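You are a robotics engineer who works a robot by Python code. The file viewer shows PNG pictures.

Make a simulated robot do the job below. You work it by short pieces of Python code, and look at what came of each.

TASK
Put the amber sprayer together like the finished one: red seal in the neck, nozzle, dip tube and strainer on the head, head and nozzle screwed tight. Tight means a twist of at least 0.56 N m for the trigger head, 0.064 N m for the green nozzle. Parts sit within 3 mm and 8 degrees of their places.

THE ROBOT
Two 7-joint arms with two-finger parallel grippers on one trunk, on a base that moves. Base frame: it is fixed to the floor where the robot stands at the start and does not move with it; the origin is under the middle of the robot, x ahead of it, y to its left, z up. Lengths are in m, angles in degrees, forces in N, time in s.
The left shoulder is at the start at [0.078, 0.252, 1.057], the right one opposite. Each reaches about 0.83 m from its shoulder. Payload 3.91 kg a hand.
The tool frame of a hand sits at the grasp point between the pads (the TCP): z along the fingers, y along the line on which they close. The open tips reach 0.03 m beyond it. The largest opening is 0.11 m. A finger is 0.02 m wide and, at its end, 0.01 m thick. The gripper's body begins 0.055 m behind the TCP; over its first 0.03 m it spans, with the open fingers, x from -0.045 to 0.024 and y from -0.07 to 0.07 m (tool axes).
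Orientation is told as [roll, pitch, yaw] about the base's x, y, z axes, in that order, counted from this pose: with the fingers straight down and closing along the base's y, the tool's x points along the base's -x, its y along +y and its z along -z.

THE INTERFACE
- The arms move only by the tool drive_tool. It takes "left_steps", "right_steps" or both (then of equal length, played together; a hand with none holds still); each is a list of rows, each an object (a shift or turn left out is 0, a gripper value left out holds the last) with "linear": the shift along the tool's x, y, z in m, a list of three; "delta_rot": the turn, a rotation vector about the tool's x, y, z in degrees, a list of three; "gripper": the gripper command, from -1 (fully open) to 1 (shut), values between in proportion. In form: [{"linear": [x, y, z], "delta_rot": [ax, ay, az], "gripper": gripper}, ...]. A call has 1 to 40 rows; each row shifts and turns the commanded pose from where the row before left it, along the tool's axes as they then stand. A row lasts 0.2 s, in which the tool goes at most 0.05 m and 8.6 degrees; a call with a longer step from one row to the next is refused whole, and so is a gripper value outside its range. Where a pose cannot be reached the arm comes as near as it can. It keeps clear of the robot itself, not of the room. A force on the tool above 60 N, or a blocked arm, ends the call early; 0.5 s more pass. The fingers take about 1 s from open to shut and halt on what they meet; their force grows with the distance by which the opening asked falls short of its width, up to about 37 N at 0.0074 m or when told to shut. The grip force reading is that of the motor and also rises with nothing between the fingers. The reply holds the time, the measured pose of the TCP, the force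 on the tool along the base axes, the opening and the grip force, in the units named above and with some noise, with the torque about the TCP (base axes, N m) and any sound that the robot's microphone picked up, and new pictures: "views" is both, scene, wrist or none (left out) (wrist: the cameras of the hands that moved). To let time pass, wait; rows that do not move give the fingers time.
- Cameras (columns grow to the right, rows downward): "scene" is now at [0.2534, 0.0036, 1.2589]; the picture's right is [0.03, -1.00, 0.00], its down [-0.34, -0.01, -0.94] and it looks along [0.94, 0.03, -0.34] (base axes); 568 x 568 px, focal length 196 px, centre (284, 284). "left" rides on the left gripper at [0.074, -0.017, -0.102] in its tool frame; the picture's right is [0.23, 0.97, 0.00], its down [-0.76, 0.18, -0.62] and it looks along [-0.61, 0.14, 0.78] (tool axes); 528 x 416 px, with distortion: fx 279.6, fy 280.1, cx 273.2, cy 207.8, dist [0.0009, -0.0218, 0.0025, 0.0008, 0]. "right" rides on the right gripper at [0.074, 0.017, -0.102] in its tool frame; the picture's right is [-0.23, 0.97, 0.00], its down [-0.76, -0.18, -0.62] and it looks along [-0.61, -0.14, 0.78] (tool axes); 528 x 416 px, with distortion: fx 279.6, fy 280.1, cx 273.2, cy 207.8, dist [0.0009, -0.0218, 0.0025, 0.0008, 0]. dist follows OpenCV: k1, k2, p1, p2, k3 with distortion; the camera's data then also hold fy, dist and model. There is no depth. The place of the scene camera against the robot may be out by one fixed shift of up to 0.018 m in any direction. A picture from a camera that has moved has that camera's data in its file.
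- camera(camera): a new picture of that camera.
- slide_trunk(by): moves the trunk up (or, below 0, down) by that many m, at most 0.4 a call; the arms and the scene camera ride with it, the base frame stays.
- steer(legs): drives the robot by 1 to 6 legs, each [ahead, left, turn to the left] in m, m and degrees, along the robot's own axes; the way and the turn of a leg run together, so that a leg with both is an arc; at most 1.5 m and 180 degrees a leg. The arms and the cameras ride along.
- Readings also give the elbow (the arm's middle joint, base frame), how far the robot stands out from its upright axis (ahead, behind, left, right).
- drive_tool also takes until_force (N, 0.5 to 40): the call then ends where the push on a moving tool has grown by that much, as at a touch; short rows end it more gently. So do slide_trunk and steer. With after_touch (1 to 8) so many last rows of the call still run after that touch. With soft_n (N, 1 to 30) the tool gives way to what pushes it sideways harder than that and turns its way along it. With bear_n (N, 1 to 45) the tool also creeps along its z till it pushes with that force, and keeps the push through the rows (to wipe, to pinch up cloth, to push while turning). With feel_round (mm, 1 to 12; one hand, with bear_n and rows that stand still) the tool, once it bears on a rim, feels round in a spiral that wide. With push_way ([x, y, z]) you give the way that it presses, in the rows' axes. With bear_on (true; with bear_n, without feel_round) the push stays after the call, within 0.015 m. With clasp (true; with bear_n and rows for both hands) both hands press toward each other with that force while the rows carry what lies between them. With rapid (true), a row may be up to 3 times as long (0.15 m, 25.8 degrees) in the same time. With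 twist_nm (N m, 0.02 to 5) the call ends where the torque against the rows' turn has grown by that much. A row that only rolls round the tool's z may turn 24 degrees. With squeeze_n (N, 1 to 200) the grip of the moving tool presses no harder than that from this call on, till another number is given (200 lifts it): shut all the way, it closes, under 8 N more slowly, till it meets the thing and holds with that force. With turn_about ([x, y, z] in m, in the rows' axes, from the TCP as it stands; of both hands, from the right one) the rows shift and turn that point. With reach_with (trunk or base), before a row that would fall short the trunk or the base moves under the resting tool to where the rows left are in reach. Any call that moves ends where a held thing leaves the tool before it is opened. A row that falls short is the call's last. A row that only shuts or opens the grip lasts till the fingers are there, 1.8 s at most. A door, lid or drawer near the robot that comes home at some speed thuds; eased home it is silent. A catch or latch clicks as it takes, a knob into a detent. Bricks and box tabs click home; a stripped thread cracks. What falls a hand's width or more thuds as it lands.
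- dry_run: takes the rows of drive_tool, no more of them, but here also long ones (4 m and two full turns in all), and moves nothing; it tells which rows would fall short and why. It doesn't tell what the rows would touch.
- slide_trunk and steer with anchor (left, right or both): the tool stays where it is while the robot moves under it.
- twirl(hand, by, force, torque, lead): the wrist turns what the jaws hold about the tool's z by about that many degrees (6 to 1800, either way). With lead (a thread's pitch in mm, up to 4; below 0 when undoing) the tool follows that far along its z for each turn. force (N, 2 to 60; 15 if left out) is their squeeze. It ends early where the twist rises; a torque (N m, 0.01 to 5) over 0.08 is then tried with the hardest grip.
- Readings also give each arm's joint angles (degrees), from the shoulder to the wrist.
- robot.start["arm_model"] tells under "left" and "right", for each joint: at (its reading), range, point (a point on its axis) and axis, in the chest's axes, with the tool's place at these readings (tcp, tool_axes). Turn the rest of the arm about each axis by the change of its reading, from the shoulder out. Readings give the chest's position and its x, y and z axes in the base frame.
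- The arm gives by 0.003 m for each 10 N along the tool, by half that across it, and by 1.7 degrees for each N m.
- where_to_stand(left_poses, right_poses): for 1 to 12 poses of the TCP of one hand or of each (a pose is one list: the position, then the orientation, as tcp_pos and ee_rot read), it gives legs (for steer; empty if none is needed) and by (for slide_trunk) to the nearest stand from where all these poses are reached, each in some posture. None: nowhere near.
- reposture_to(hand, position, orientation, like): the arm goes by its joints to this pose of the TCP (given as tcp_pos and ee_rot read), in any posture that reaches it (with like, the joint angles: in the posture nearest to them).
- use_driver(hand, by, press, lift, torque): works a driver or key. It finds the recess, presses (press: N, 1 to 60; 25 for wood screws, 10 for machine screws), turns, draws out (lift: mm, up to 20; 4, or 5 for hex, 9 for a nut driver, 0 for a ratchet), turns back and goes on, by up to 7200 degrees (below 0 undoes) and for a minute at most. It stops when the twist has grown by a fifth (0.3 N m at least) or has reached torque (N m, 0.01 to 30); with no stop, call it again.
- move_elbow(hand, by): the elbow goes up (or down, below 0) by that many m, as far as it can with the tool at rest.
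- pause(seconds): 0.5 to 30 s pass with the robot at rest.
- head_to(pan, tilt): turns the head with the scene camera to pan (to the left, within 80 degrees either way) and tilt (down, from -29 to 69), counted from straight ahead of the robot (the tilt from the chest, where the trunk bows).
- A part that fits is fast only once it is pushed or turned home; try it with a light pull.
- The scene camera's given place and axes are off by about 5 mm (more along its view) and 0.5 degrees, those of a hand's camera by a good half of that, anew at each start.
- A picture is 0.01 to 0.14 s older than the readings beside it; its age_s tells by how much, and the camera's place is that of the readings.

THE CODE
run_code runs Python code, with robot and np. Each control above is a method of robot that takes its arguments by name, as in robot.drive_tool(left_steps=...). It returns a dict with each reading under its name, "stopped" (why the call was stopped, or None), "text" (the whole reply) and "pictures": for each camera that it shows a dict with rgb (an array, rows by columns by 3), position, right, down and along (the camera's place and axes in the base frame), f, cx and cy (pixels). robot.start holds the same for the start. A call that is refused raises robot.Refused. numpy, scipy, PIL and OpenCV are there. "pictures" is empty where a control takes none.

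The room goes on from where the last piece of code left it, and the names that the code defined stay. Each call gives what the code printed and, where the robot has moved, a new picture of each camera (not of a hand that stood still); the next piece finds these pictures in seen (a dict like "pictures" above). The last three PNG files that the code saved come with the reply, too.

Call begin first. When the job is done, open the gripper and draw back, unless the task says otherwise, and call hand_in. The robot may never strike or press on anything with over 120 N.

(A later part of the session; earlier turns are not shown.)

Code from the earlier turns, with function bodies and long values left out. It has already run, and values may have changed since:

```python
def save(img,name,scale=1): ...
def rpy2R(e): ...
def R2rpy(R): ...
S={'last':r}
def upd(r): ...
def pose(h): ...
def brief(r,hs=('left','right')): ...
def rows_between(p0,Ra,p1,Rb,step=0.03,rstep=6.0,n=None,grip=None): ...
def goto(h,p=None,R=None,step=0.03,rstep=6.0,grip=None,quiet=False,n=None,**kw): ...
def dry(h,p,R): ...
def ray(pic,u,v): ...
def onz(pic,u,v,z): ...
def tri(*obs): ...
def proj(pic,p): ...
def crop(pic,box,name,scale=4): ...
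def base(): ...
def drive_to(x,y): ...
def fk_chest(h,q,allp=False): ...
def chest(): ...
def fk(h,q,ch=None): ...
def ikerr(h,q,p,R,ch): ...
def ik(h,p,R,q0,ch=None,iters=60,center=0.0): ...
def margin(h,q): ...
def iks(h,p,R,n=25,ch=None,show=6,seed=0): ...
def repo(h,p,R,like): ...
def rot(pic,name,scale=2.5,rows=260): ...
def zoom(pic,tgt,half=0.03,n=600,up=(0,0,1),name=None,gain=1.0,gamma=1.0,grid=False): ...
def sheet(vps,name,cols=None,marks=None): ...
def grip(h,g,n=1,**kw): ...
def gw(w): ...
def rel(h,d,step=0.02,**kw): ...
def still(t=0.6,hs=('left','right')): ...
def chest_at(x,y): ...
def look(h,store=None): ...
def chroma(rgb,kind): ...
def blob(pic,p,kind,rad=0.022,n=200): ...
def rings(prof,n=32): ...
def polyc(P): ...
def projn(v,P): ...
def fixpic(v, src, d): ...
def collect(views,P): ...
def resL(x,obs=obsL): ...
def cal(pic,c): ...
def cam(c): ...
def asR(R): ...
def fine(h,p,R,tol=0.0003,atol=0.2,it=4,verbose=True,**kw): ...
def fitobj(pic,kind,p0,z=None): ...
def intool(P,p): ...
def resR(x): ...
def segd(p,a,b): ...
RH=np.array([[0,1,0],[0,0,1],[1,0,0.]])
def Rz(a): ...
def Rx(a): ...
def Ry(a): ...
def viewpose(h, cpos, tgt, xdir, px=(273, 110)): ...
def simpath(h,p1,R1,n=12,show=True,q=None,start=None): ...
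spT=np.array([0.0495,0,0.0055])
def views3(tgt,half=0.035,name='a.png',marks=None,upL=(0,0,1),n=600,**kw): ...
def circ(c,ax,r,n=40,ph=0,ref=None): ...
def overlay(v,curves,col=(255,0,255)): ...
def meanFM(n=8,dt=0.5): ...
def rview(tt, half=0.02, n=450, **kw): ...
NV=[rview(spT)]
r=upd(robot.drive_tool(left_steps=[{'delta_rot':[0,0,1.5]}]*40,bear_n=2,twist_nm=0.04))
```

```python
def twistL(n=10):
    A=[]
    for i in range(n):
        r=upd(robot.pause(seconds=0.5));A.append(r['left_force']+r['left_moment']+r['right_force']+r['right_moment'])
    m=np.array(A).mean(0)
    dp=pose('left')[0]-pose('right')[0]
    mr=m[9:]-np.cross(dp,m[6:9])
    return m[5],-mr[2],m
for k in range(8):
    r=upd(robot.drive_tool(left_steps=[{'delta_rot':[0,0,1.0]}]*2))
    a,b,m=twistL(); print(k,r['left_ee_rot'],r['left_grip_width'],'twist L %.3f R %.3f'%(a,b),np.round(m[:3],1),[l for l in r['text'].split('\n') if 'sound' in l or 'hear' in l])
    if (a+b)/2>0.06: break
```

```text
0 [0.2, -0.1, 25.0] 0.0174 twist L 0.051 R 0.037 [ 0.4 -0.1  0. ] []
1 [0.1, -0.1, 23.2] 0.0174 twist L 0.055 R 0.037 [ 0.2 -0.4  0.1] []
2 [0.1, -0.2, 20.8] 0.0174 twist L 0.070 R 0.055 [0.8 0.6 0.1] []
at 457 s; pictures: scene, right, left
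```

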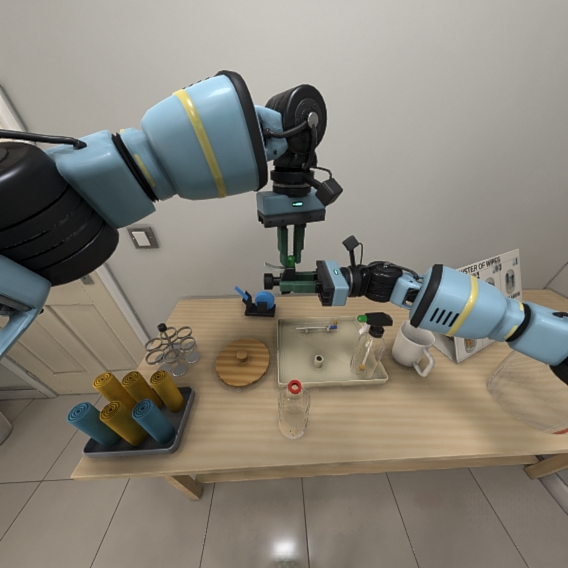

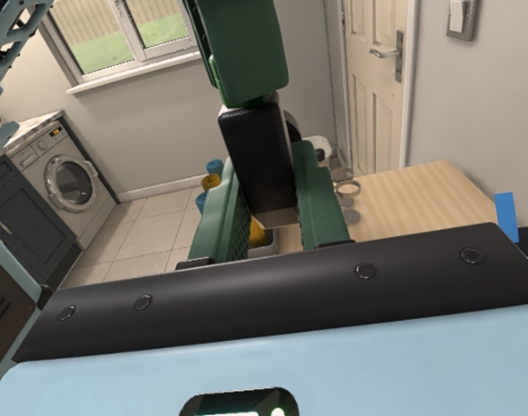

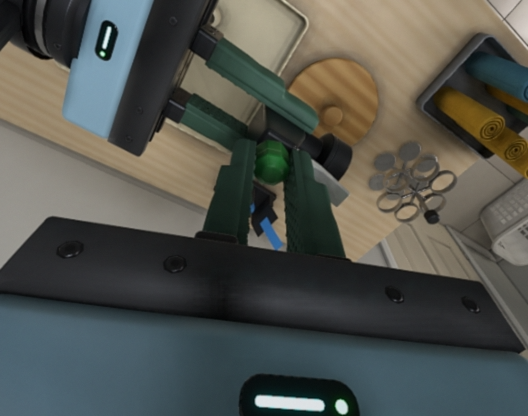

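```python
for k in range(8):
    r=upd(robot.drive_tool(left_steps=[{'delta_rot':[0,0,1.0]}]*2))
    a,b,m=twistL(16); print(k,r['left_ee_rot'],r['left_grip_width'],'twist L %.3f R %.3f'%(a,b),np.round(m[:3],1)); brief(r,())
    if (a+b)/2>0.09: break
```

```text
0 [0.1, -0.2, 19.0] 0.0174 twist L 0.074 R 0.066 [ 0.3 -0.1 -0.1]
t 457.6 stopped: None
  >> left joints allow a turn about the tool's z of: [70.0, -290.0]
1 [0.1, -0.2, 17.1] 0.0174 twist L 0.070 R 0.065 [ 2.2 -0.2  0. ]
t 466.4 stopped: None
  >> left joints allow a turn about the tool's z of: [70.0, -290.0]
2 [-0.1, -0.3, 15.4] 0.0174 twist L 0.068 R 0.071 [ 1.2 -0.3  0. ]
t 475.1 stopped: None
  >> left joints allow a turn about the tool's z of: [70.0, -290.0]
3 [0.0, -0.5, 13.0] 0.0174 twist L 0.098 R 0.085 [ 1.5 -0.5 -0.1]
t 484.0 stopped: None
  >> left joints allow a turn about the tool's z of: [60.0, -300.0]
at 492 s; pictures: scene, right, left
```

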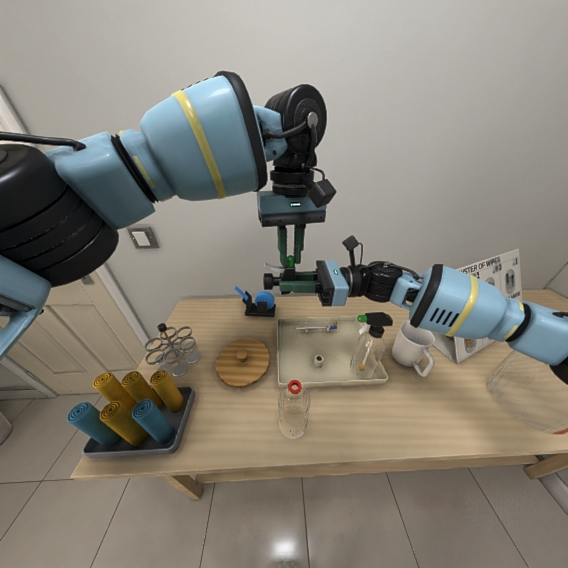

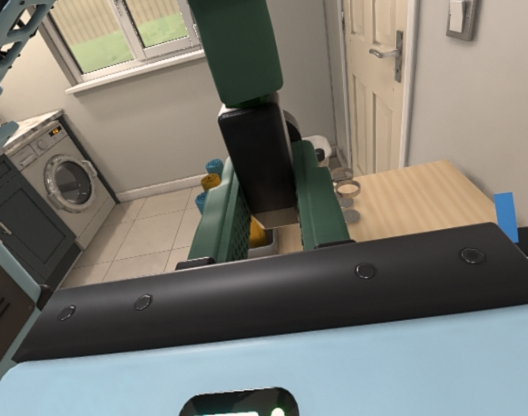

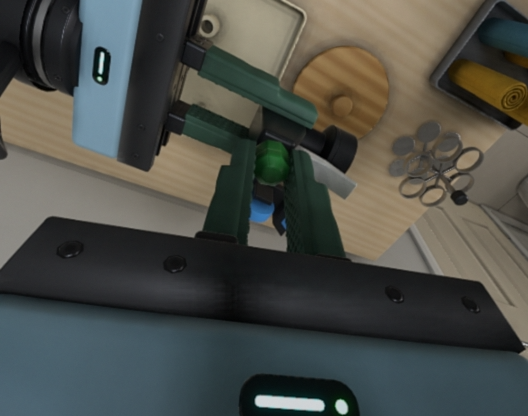

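```python
r=upd(robot.drive_tool(left_steps=[{'delta_rot':[0,0,1.0]}]*4)); brief(r,('left',))
a,b,m=twistL(24); print('twist L %.3f R %.3f'%(a,b),np.round(m[:3],1))
grip('left',gw(0.036),n=2)
a,b,m=twistL(16); print('zero L %.3f R %.3f'%(a,b))
rel('left',[0,0,0.04],step=0.01)
sheet([rview(spT,half=0.025,n=600)],'a.png')
```

```text
t 493.2 stopped: None
  left [0.5902, 0.7681, 1.2633] [-0.1, -0.3, 9.0] F [0.6, -1.3, -0.4] M [0.03, -0.02, 0.13] w 0.0174 ff 9.5 q [121.5, 2.0, -86.5, 59.8, -73.6, 103.8, -110.3]
  >> left joints allow a turn about the tool's z of: [60.0, -300.0]
twist L 0.093 R 0.089 [ 0.8 -1.1 -0. ]
t 506.4 stopped: None
  left [0.589, 0.7684, 1.2646] [0.2, -0.3, 9.0] F [-0.9, -0.1, -1.1] M [0.02, -0.01, 0.01] w 0.0362 ff 0.2 q [121.6, 1.8, -86.6, 59.7, -73.6, 104.1, -110.2]
  >> left joints allow a turn about the tool's z of: [60.0, -300.0]
zero L -0.008 R 0.001
t 515.8 stopped: None
  left [0.5895, 0.7668, 1.3046] [0.2, -0.3, 9.0] F [0.4, -0.6, -0.1] M [0.02, 0.02, 0.02] w 0.0362 ff 0.1 q [127.7, -0.6, -89.4, 53.1, -68.5, 106.2, -114.0]
  >> left joints allow a turn about the tool's z of: [60.0, -300.0]
at 516 s; pictures: scene, right, left, a.png
```

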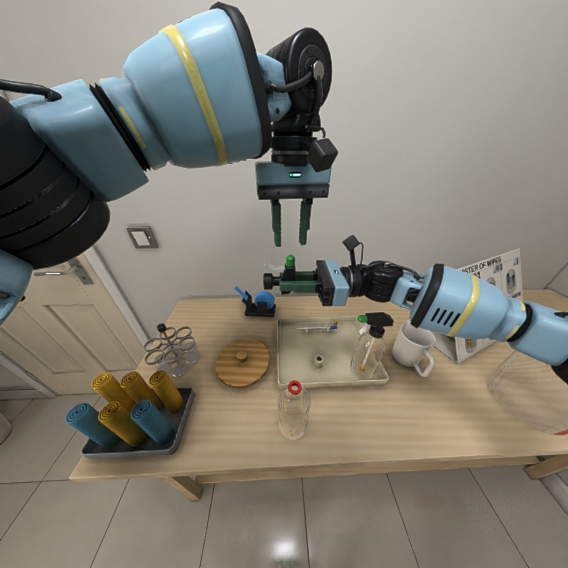

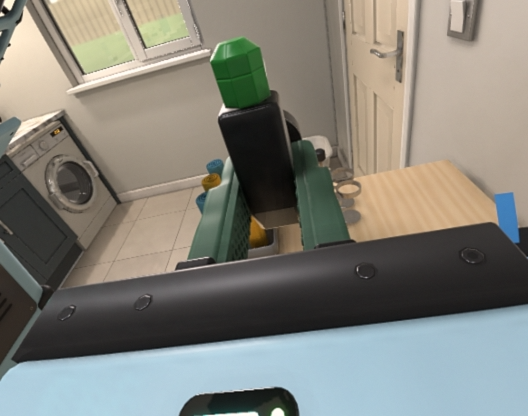

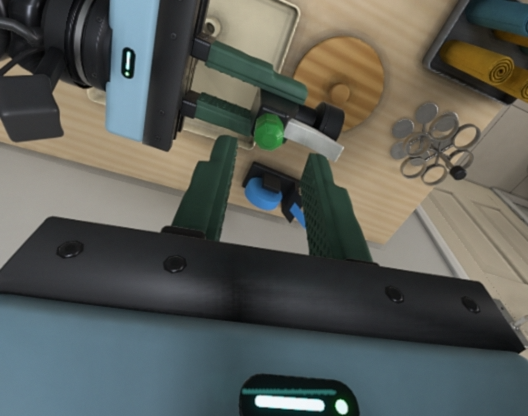

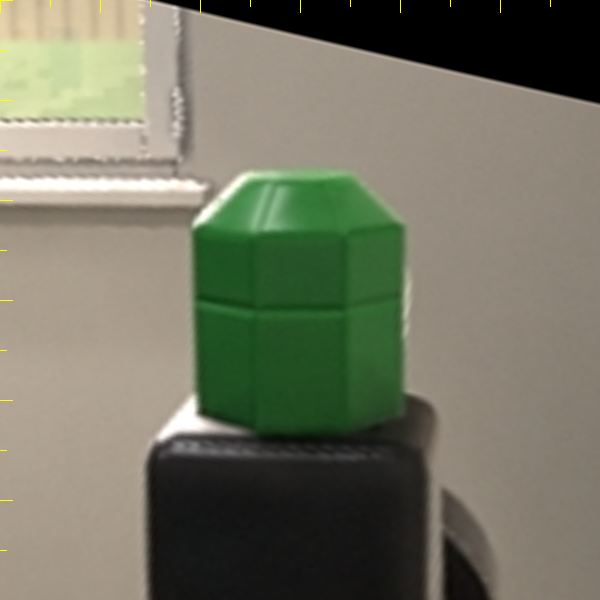

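```python
OBST={'fin_tip':np.array([0.586,0.596,1.083]),'fin_top':np.array([0.584,0.531,1.087]),'fin_back':np.array([0.584,0.51,1.075]),'bottle':np.array([0.449,0.759,1.027]),'can':np.array([0.45,0.19,1.08]),'can2':np.array([0.375,0.11,1.08]),'card':np.array([0.72,0.27,1.128]),'rolls':np.array([0.42,1.08,1.03])}
def clear(h,q,ch=None):
    p,R,pts,_=fk(h,q,ch);w=pts[5];e=pts[3];u=(e-w)/np.linalg.norm(e-w);out={}
    for k,f in OBST.items():
        out[k]=round(min(segd(f,w,w+0.09*u)-0.048,segd(f,w+0.11*u,w+0.2*u)-0.068,segd(f,w+0.2*u,e)-0.07,segd(f,e,pts[1])-0.06,segd(f,w,p-0.06*R[:,2])-0.05),3)
    return {k:float(v) for k,v in out.items() if v<0.12}
goto('left',[0.58,0.95,1.25],[0,0,90],quiet=True,rstep=8)
b=base()
goto('right',[b[0]+0.42,b[1]-0.17,1.30],RH,quiet=True)
r=upd(robot.slide_trunk(by=-0.06)); brief(r); print(r['chest position'],r['right_elbow'],r['left_elbow'])
for bx,by in((0.13,0.5),(0.14,0.56),(0.16,0.5)):
    ch=chest_at(bx,by)
    for p in([0.747,0.645,0.893],[0.781,0.575,0.888]):
        q,er,pts=ik('left',np.array(p),rpy2R([0,0,90]),[120,0,-115,50,-65,75,-45],ch); print(bx,by,p,np.round(q),round(er,4),np.round(pts[3],2),clear('left',q,ch))
    print('  right',clear('right',r['right_joint angles'],ch))
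```

```text
t 521.6 stopped: None
  left [0.5807, 0.9507, 1.1918] [0.3, 0.5, 90.1] F [1.1, -0.2, -0.7] M [-0.02, 0.01, 0.03] w 0.0362 ff 0.0 q [123.3, 33.1, -71.3, 92.6, -77.9, 113.9, -26.0]
  right [0.5155, 0.6116, 1.2407] [122.9, 89.5, 32.6] F [0.3, 0.4, -0.4] M [0.02, 0.02, -0.02] w 0.0229 ff 37.3 q [77.0, 60.7, -35.6, 116.2, -30.9, 50.0, -53.8]
[0.1256, 0.7788, 1.1897] [0.3043, 0.2455, 1.0986] [0.4355, 1.1895, 1.253]
0.13 0.5 [0.747, 0.645, 0.893] [ 116.   15. -120.   59.  -70.   67.  -50.] 0.0 [0.51 0.81 1.19] {'fin_tip': 0.068, 'bottle': 0.107}
0.13 0.5 [0.781, 0.575, 0.888] [ 109.   -4. -118.   28.  -67.   75.  -60.] 0.0 [0.51 0.7  1.15] {'fin_tip': 0.004, 'fin_top': 0.057, 'fin_back': 0.077, 'bottle': 0.077}
  right {'can': 0.092, 'can2': 0.045}
0.14 0.56 [0.747, 0.645, 0.893] [ 116.    8. -120.   57.  -70.   68.  -45.] 0.0 [0.52 0.83 1.19] {'fin_tip': 0.077, 'bottle': 0.113}
0.14 0.56 [0.781, 0.575, 0.888] [ 104.  -17. -117.   11.  -67.   78.  -63.] 0.0022 [0.5  0.69 1.13] {'fin_tip': -0.01, 'fin_top': 0.047, 'fin_back': 0.068, 'bottle': 0.061}
  right {'can': 0.052, 'can2': 0.002}
0.16 0.5 [0.747, 0.645, 0.893] [ 119.   18. -122.   71.  -72.   65.  -44.] 0.0 [0.53 0.83 1.21] {'fin_tip': 0.081, 'bottle': 0.118}
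0.16 0.5 [0.781, 0.575, 0.888] [ 113.    4. -119.   49.  -69.   69.  -49.] 0.0 [0.54 0.75 1.18] {'fin_tip': 0.04, 'fin_top': 0.086, 'fin_back': 0.104, 'bottle': 0.091}
  right {'can': 0.097, 'can2': 0.034}
at 522 s; pictures: scene, right, left
```

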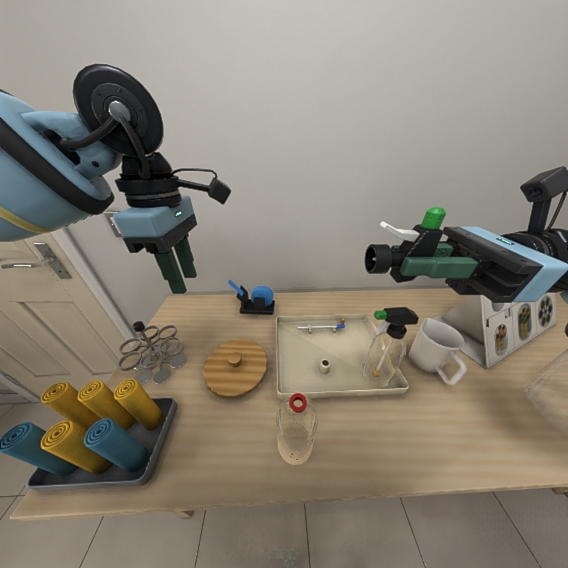

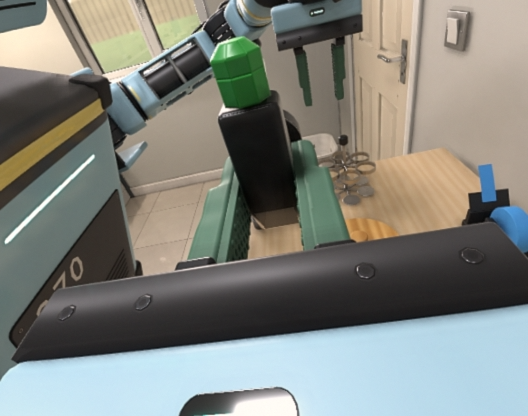

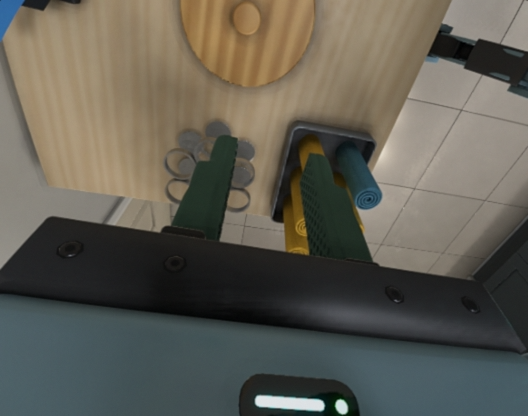

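```python
r=upd(robot.move_elbow(hand='right',by=0.14)); print(r['right_elbow'])
goto('left',[0.58,0.95,1.17],[0,0,90],quiet=True)
r=upd(robot.move_elbow(hand='left',by=0.08)); print(r['left_elbow']); brief(r)
def chest_at(x,y,hd=None):
    c,C=chest(); b=base(); hd=b[2] if hd is None else hd; Q=Rz(hd-b[2])
    return (Q@(c-np.r_[b[:2],0])+np.array([x,y,0]),Q@C)
ch=chest_at(0.11,0.62,-22)
for p in([0.747,0.645,0.893],[0.781,0.575,0.888]):
    q,er,pts=ik('left',np.array(p),rpy2R([0,0,90]),[120,0,-115,50,-65,75,-45],ch); print(p,np.round(q),round(er,4),np.round(pts[3],2),clear('left',q,ch))
print('  right',clear('right',r['right_joint angles'],ch),'left',clear('left',r['left_joint angles'],ch))
```

```text
[0.2762, 0.2267, 1.2324]
[0.3988, 1.1927, 1.3291]
t 526.2 stopped: None
  left [0.5807, 0.9498, 1.1684] [0.4, -0.2, 90.0] F [-0.2, -0.1, 0.0] M [0.0, 0.01, 0.0] w 0.0362 ff 0.1 q [144.3, 34.5, -103.6, 95.1, -63.3, 93.4, -31.7]
  right [0.5164, 0.6128, 1.2412] [72.8, 89.7, -17.2] F [0.3, 0.5, -0.7] M [0.02, 0.0, 0.02] w 0.0229 ff 36.8 q [138.0, 69.5, -109.5, 116.2, 9.4, 44.9, -89.7]
[0.747, 0.645, 0.893] [ 122.   32. -126.   76.  -73.   63.  -31.] 0.0 [0.58 0.87 1.22] {'fin_tip': 0.103}
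[0.781, 0.575, 0.888] [ 115.   18. -122.   53.  -68.   68.  -38.] 0.0 [0.58 0.79 1.18] {'fin_tip': 0.067, 'fin_top': 0.107, 'bottle': 0.101}
  right {'can2': 0.113} left {'fin_tip': 0.1, 'fin_top': 0.111}
at 526 s; pictures: scene, right, left
```

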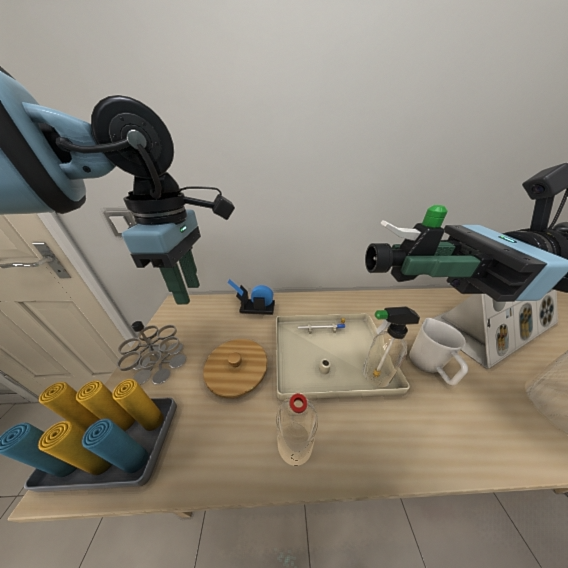

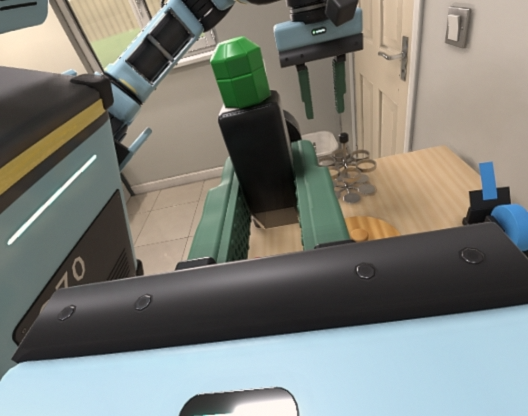

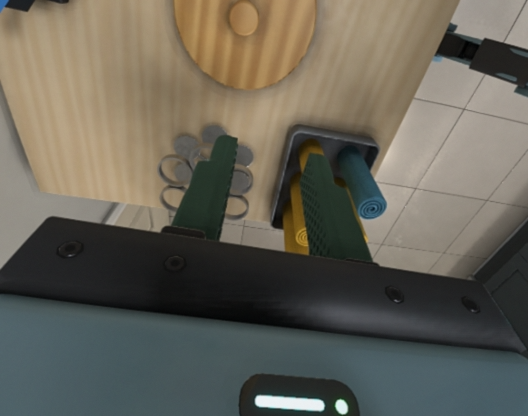

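```python
r=upd(robot.steer(legs=[drive_to(0.11,0.62)])); print(base(),r['stopped'])
r=upd(robot.steer(legs=[[0,0,-22-base()[2]]])); print(base()); brief(r)
goto('left',[0.745,0.66,1.15],[0,0,90],quiet=True)
print(clear('left',simpath('left',[0.747,0.655,0.97],[0,0,90])))
goto('left',[0.747,0.655,0.99],[0,0,90],step=0.02); print(clear('left',S['last']['left_joint angles']))
T1=look('left'); rot(T1,'a.png')
```

```text
[ 0.1033  0.6185 -0.    ] None
[  0.1094   0.621  -22.3   ]
t 530.0 stopped: None
  left [0.6217, 0.5944, 1.1683] [0.5, -0.3, 68.0] F [0.2, -0.6, 0.6] M [0.01, 0.01, 0.03] w 0.0362 ff 0.1 q [144.2, 34.4, -103.6, 95.0, -63.4, 93.6, -31.7]
  right [0.4348, 0.3053, 1.2384] [77.9, 89.6, -34.2] F [-0.1, -1.2, -0.4] M [-0.02, 0.0, 0.0] w 0.0229 ff 36.4 q [137.9, 69.5, -109.5, 116.2, 9.4, 44.9, -89.7]
left sim [ 125.   38. -115.   81.  -77.   76.  -29.] err 0.0 elbow [0.575 0.901 1.23 ] lowest 1.23 wrist [0.747 0.655 1.16 ]
{}
t 533.7 stopped: None
  left [0.744, 0.6532, 0.9884] [-0.4, -0.2, 89.7] F [0.3, -0.3, 0.1] M [0.02, 0.01, 0.02] w 0.0362 ff 0.0 q [127.2, 38.7, -113.8, 81.9, -76.7, 77.6, -28.7]
  >> left joints allow a turn about the tool's z of: [140.0, -210.0]
{'fin_tip': 0.118}
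at 534 s; pictures: scene, right, left, a.png
```

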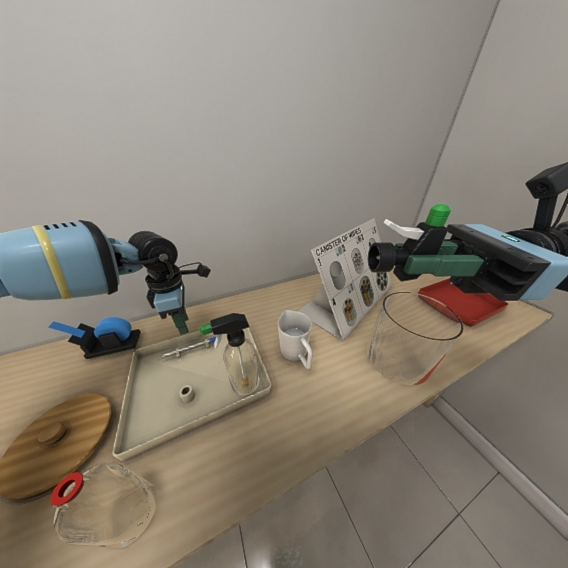

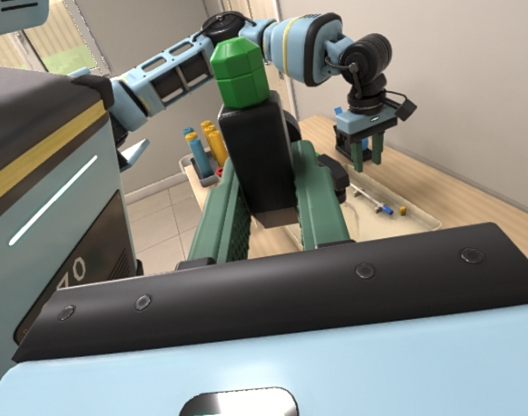

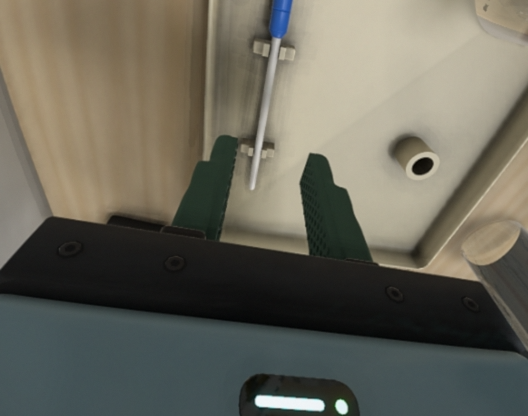

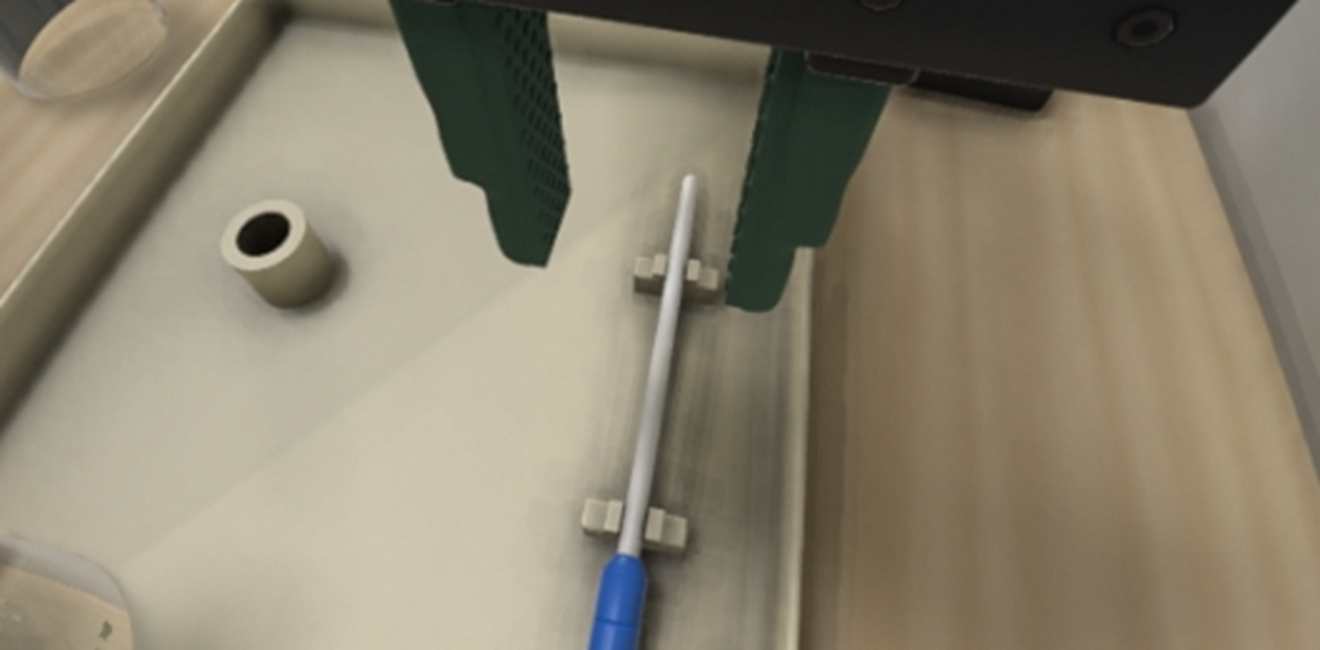

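```python
goto('left',[0.775,0.61,0.96],[0,0,90],step=0.02,quiet=True); T2=look('left')
goto('left',[0.725,0.61,0.96],[0,0,90],step=0.02,quiet=True); T3=look('left'); print(clear('left',S['last']['left_joint angles']))
TV=[zoom(T,[0.755,0.645,0.868],0.09,700,up=(0,1,0)) for T in(T2,T3)]
sheet(TV,'a.png')
```

```text
{'fin_tip': 0.091, 'fin_top': 0.112}
at 537 s; pictures: scene, left, a.png
```

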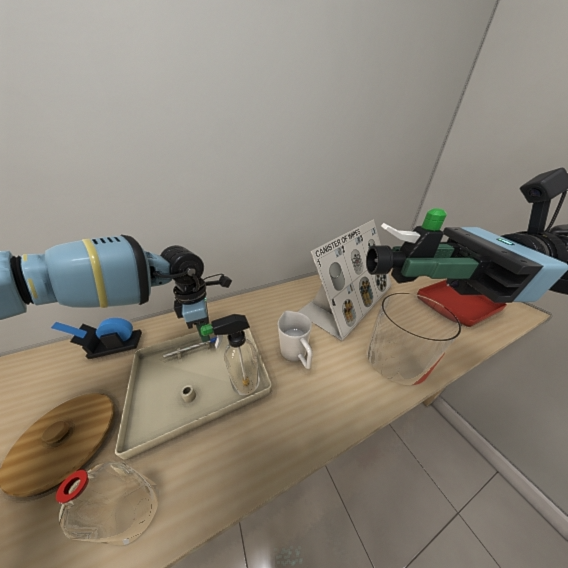

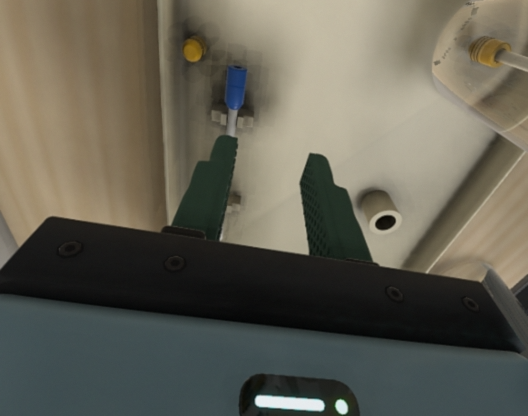

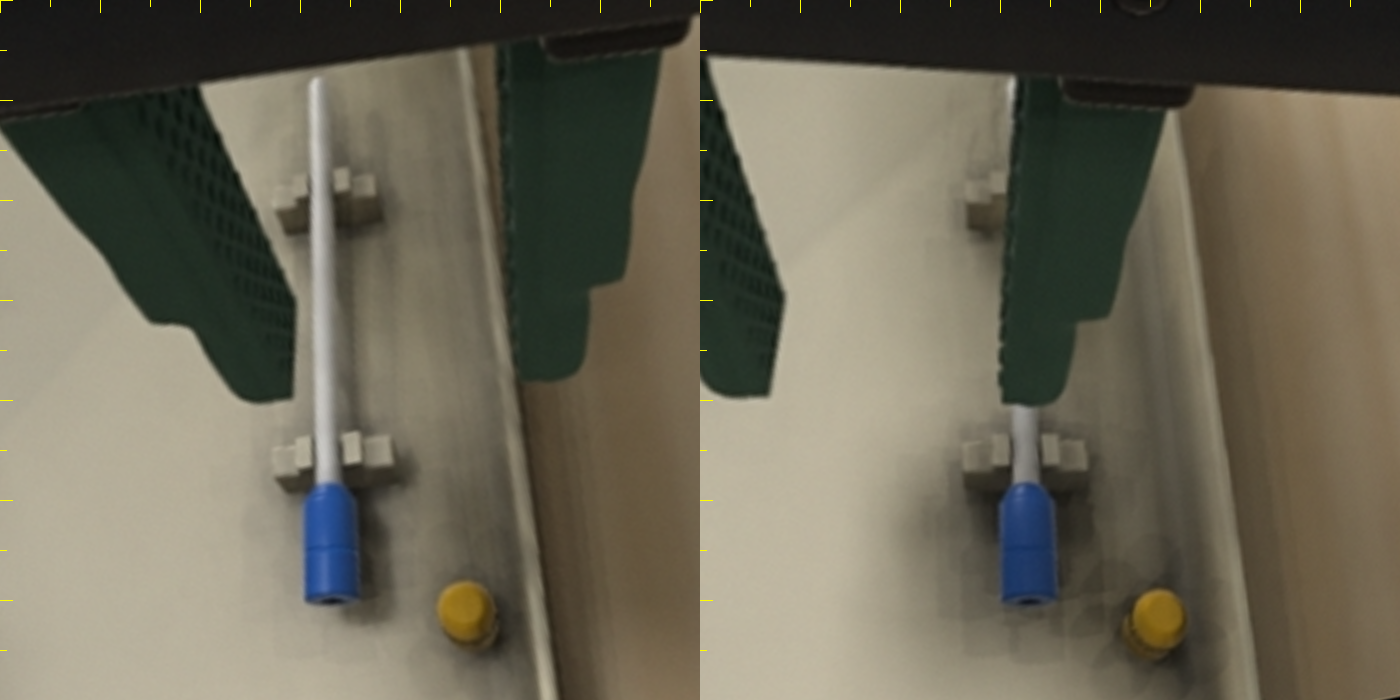

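```python
a,b=TV
tm=tri((a,332,599),(b,329,599));ts=tri((a,329,484),(b,327,485),(T1,277,38));te=tri((a,318,82),(T1,252.2,188));st=tri((a,465,601),(b,461,610))
print('mouth',tm,'\nshoulder',ts,'\nend',te,'\nstrainer top',st)
print('rest1',tri((a,352,447),(b,350,449)),'rest2',onz(a,342,180,0.872))
print('end z fixed',onz(a,318,82,tm[0][2]))
```

```text
mouth (array([0.7506, 0.5823, 0.8657]), [0.0002040664391714414, 0.00020406643917129157]) 
shoulder (array([0.7498, 0.6083, 0.8684]), [0.0007362836363695844, 0.0003045950213065874, 0.0004462077718410698]) 
end (array([0.745 , 0.7364, 0.8699]), [0.0007912747635751168, 0.0007912747635751583]) 
strainer top (array([0.7806, 0.5807, 0.8651]), [0.0003741059565933219, 0.000374105956593286])
rest1 (array([0.7553, 0.6187, 0.8659]), [0.0003050065081065844, 0.00030500650810648286]) rest2 [0.7536 0.6967 0.872 ]
end z fixed [0.7446 0.7412 0.8657]
at 537 s; pictures: none, as the robot has not moved
```

```python
goto('left',[0.7487,0.637,0.94],[0,0,92],step=0.015,quiet=True,grip=gw(0.026))
goto('left',[0.7487,0.637,0.905],[0,0,92],step=0.008,quiet=True)
P=look('left');t,R=P['tcp'];brief(S['last'],('left',))
v=zoom(P,[0.7495,0.615,0.868],0.05,700,up=(0,1,0));sheet([v],'a.png',marks=[[t[0],t[1],0.868]])
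```

```text
t 540.5 stopped: None
  left [0.7481, 0.6367, 0.9072] [-0.6, 0.0, 92.3] F [0.5, 0.9, -0.4] M [-0.01, -0.03, 0.0] w 0.029 ff 2.0 q [117.0, 34.5, -114.8, 76.3, -80.6, 69.7, -26.3]
at 541 s; pictures: scene, left, a.png
```

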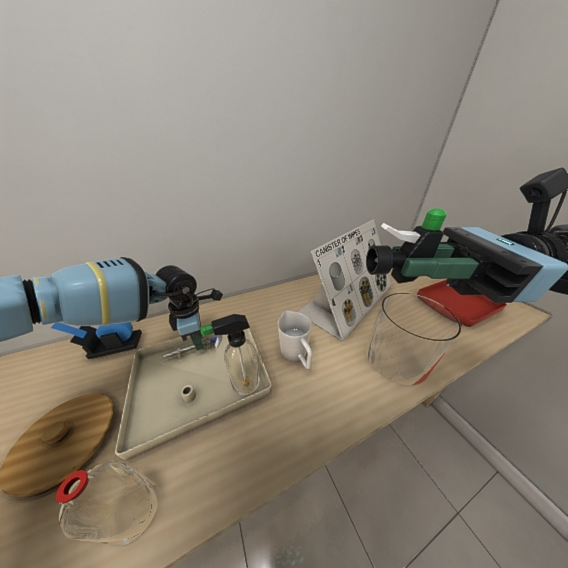

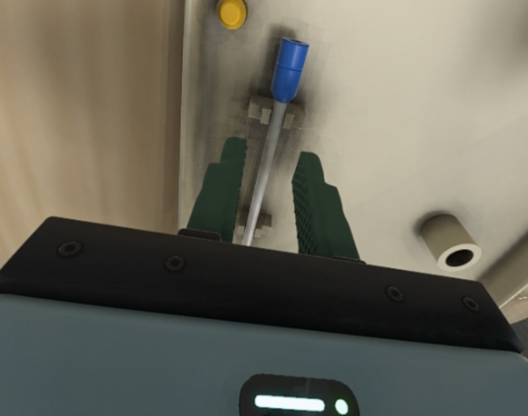

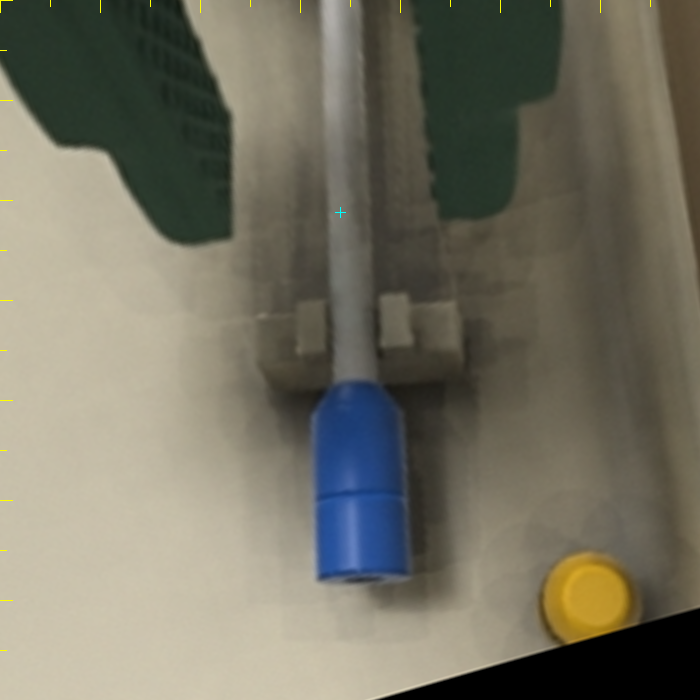

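```python
rel('left',[0.0012,0.0015,-0.0175],step=0.003,until_force=2.5)
grip('left',1,n=3,squeeze_n=30)
T4=look('left')
rel('left',[0,0,0.03],step=0.005,until_force=4)
T5=look('left');brief(S['last'],('left',))
t,R=T5['tcp']
sheet([zoom(T4,T4['tcp'][0]+T4['tcp'][1]@[0.03,0,0.021],0.04,600,up=(0,1,0)),zoom(T5,t+R@[0.03,0,0.021],0.04,600,up=(0,1,0))],'a.png',marks=[t+R@[0.056,0,0.021],t+R@[0.0,0,0.021]])
```

```text
t 542.7 stopped: None
  left [0.7506, 0.6379, 0.8883] [-0.6, 0.0, 92.3] F [0.3, -0.7, -1.3] M [0.0, 0.02, -0.01] w 0.0271 ff 0.1 q [115.0, 34.0, -114.9, 74.9, -81.3, 68.2, -26.9]
  >> left joints allow a turn about the tool's z of: [140.0, -200.0]
t 544.2 stopped: None
  left [0.7506, 0.6379, 0.8882] [-0.6, 0.0, 92.3] F [-0.7, 0.4, 0.5] M [0.0, 0.03, 0.03] w 0.0044 ff 35.2 q [114.9, 34.0, -114.9, 74.8, -81.3, 68.2, -26.9]
  >> left joints allow a turn about the tool's z of: [140.0, -200.0]
t 546.4 stopped: None
  left [0.7495, 0.637, 0.9203] [-0.6, 0.0, 92.3] F [0.0, -0.6, 0.5] M [0.01, 0.05, 0.0] w 0.0044 ff 34.7 q [119.4, 34.5, -115.9, 76.5, -78.8, 70.3, -26.9]
  >> left joints allow a turn about the tool's z of: [140.0, -200.0]
t 546.9 stopped: None
  left [0.7495, 0.6369, 0.9201] [-0.6, 0.0, 92.3] F [-1.6, -0.1, -0.6] M [0.01, 0.01, 0.0] w 0.0044 ff 34.8 q [119.4, 34.5, -115.9, 76.5, -78.8, 70.2, -26.8]
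at 547 s; pictures: scene, left, a.png
```

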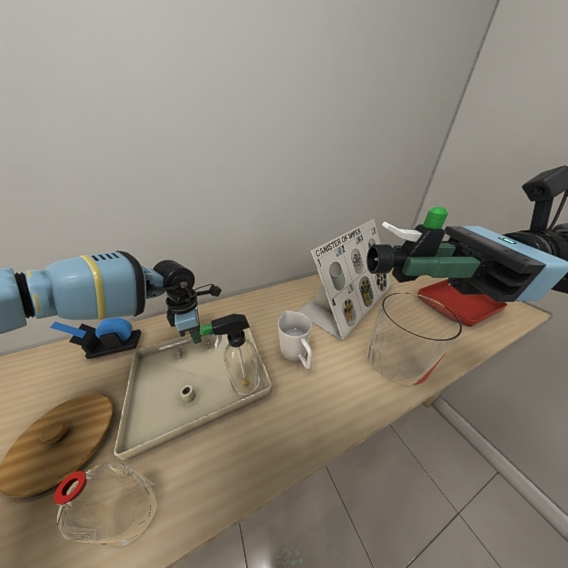

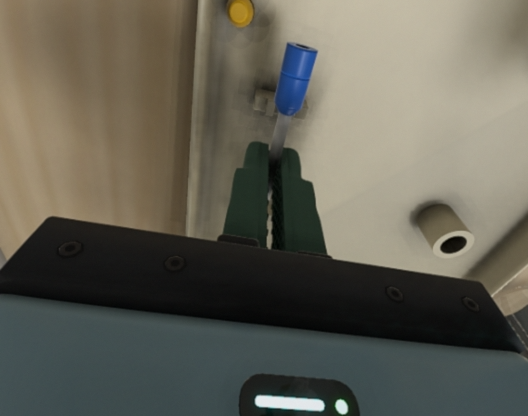

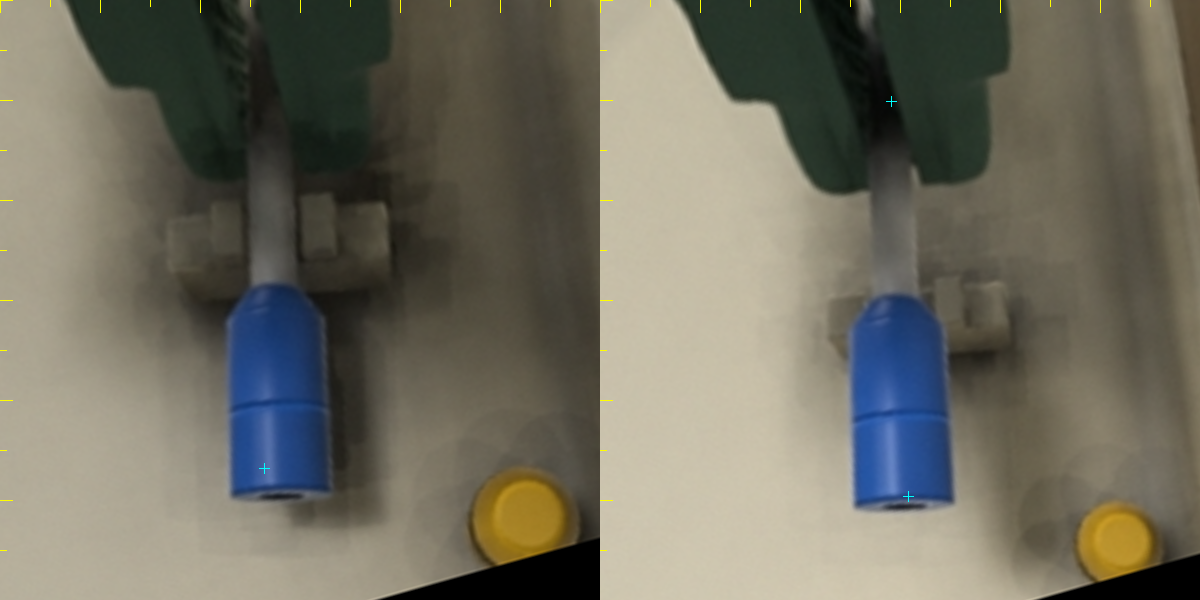

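```python
goto('left',[0.745,0.66,1.18],[0,0,92],quiet=True)
b=base();Qb=Rz(b[2]);Ob=np.r_[b[:2],0]
def W(p): return Ob+Qb@np.array(p,float)
RF=np.array([[1,0,0],[0,0,1],[0,-1,0.]])
RL=Qb@rpy2R([0,0,90])
goto('left',W([0.48,0.16,1.22]),RL)
pr=W([0.48,-0.05,1.20])
q=simpath('right',pr,Qb@RF);print(clear('right',q)); print(dry('right',pr,Qb@RF))
goto('right',pr,Qb@RF); print(S['last']['right_elbow'],clear('right',S['last']['right_joint angles']))
colT=np.array([0.0,0,0.0645]); mouthT=np.array([0.057,0,0.021])
t,R=pose('right');col=t+R@colT
goto('left',col+Qb@[0,0.02,0]-RL@mouthT,RL,step=0.015)
def views2(tgt,half=0.04,n=700,upL=None,marks=None,name='a.png',**kw):
    P=look('left');C=cam('scene')
    vs=[zoom(P,tgt,half,n,up=Qb@[1,0,0] if upL is None else upL,**kw),zoom(C,tgt,half,n,**kw)]
    sheet(vs,name,marks=marks);return vs,P
vs,P=views2(col+Qb@[0,0.01,0],marks=[col,pose('left')[0]+pose('left')[1]@mouthT],gamma=0.75)
```

```text
t 550.9 stopped: None
  left [0.6134, 0.5876, 1.2183] [0.2, 0.0, 67.7] F [0.8, 1.2, -0.7] M [0.0, 0.0, 0.01] w 0.0044 ff 34.7 q [148.0, 31.9, -101.0, 90.3, -59.8, 98.5, -32.3]
  >> left joints allow a turn about the tool's z of: [140.0, -220.0]
right sim [ 139.   44. -122.  107.   38.   38.  -28.] err 0.0 elbow [0.198 0.08  1.282] lowest 1.238 wrist [0.462 0.217 1.2  ]
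{'can': 0.074, 'can2': 0.092}
every row is in reach
t 554.6 stopped: None
  right [0.5337, 0.393, 1.1983] [-89.9, 0.0, 157.6] F [0.6, -0.3, -0.5] M [-0.06, 0.03, 0.0] w 0.0229 ff 37.1 q [139.2, 44.4, -121.8, 107.3, 37.6, 37.9, -27.7]
  >> right joints allow a turn about the tool's z of: [210.0, -220.0]
[0.197, 0.0814, 1.281] {'can': 0.073, 'can2': 0.091}
t 556.1 stopped: None
  left [0.5906, 0.5239, 1.2191] [0.1, 0.0, 67.7] F [0.7, -0.4, 0.6] M [-0.02, 0.01, -0.01] w 0.0044 ff 34.6 q [146.9, 22.1, -99.4, 84.7, -58.6, 97.1, -28.1]
  >> left joints allow a turn about the tool's z of: [150.0, -220.0]
at 557 s; pictures: scene, right, left, a.png
```

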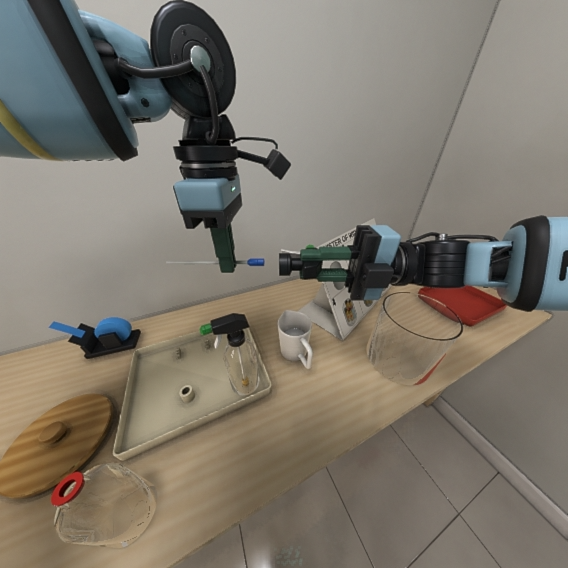

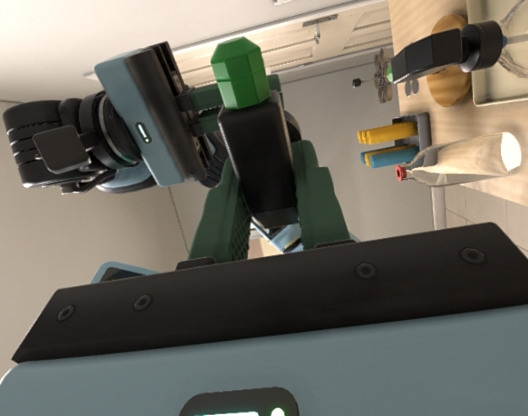

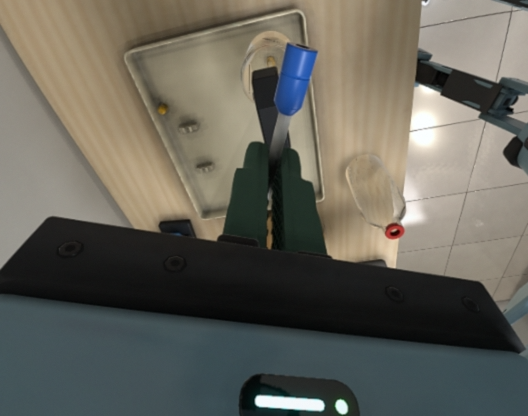

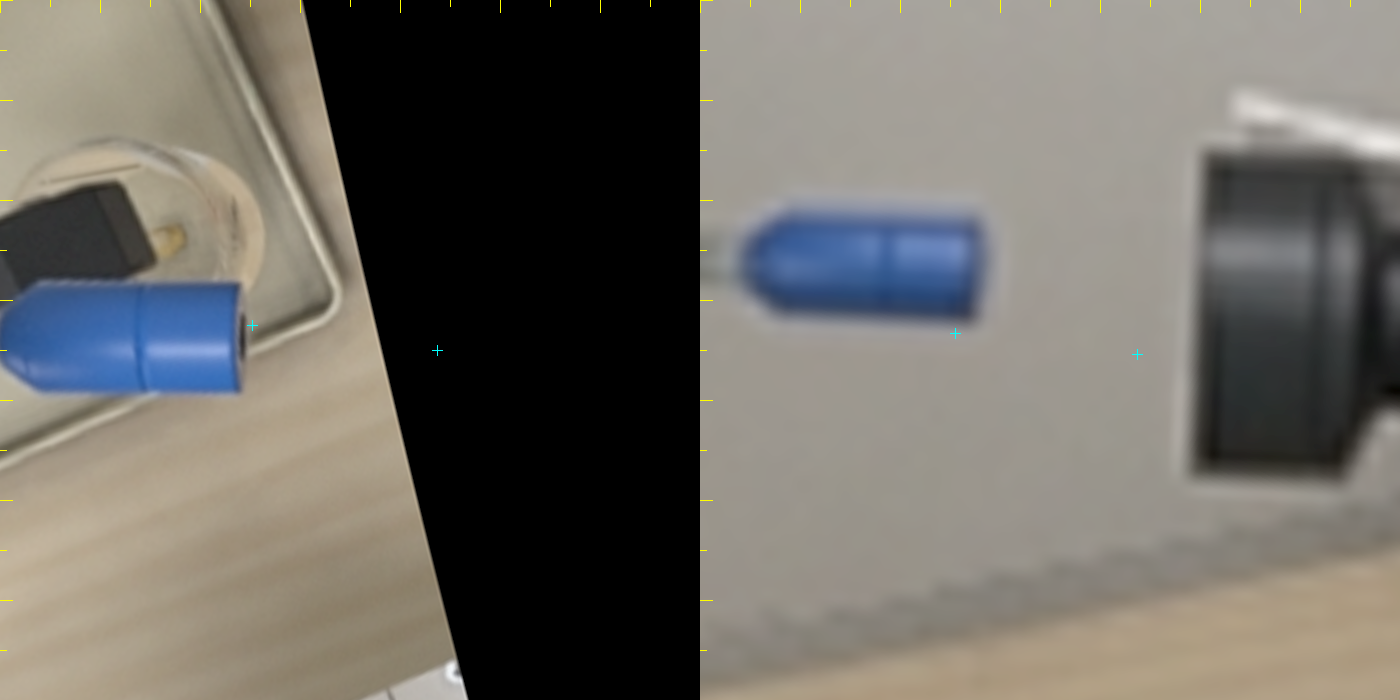

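```python
rel('left',Qb@[0,-0.021,-0.004],step=0.004,until_force=3)
vs,P=views2(col+Qb@[0,0.0,0],half=0.035,gamma=0.75)
```

```text
t 558.1 stopped: None
  left [0.5812, 0.5051, 1.2153] [0.1, 0.0, 67.7] F [0.2, 0.7, 0.2] M [0.0, 0.0, 0.02] w 0.0044 ff 34.7 q [146.2, 19.2, -99.0, 83.5, -58.6, 96.4, -26.4]
  >> left joints allow a turn about the tool's z of: [150.0, -210.0]
at 559 s; pictures: scene, left, a.png
```

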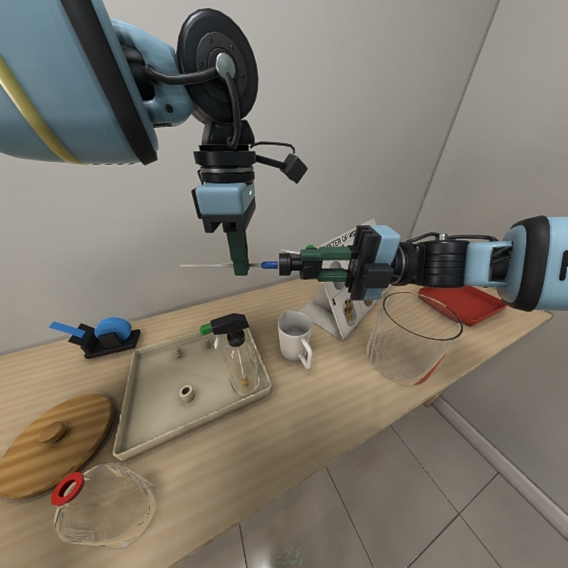

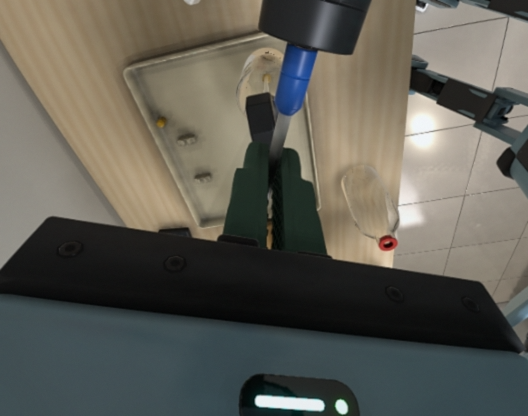

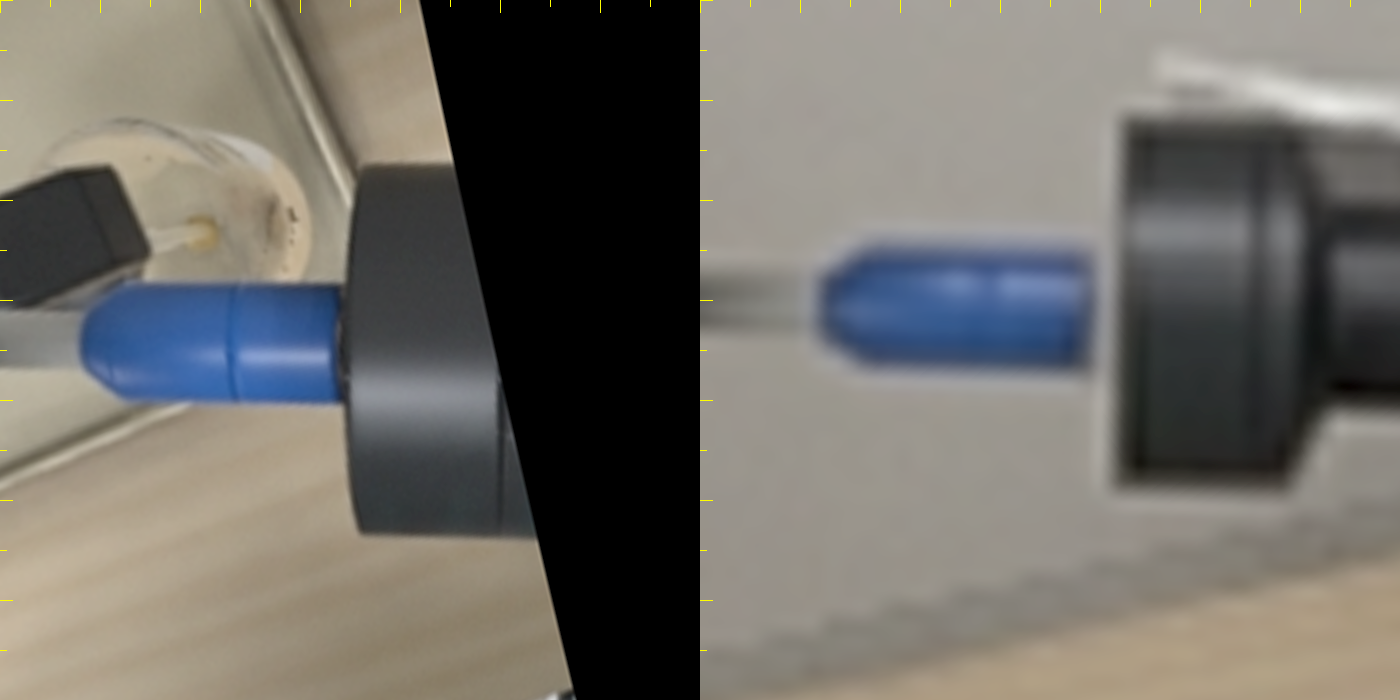

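```python
rel('left',Qb@[-0.0004,-0.002,0.0009],step=0.003,quiet=True)
y0=(Qb.T@pose('left')[0])[1]
rel('left',Qb@[0,-0.02,0],step=0.001,until_force=4)
vs,P=views2(col+Qb@[0,0.0,0],half=0.035,gamma=0.75); print('moved',(y0-(Qb.T@pose('left')[0])[1])*1000); meanFM(4);
```

```text
t 563.2 stopped: stopped in row 18 (left hand): the force on the tool changed by as much as was asked; the commanded pose now lies on the row's line, as far along as the tool got
  left [0.5757, 0.4886, 1.2161] [0.1, 0.0, 67.7] F [-0.5, 0.2, -0.8] M [-0.03, 0.02, 0.01] w 0.0044 ff 34.5 q [145.9, 16.6, -99.5, 81.6, -58.0, 95.6, -26.0]
  >> left joints allow a turn about the tool's z of: [150.0, -220.0]
  >> heard: snap
  >> stopped in row 18 (left hand): the force on the tool changed by as much as was asked; the commanded pose now lies on the row's line, as far along as the tool got
moved 14.819528706851216
L F [ 0.2  0.1 -0.8] M [0.    0.012 0.008]  R F [ 0.  -0.1  0.1] M [ 0.028 -0.02  -0.032] sd M 0.022
at 566 s; pictures: scene, left, a.png
```

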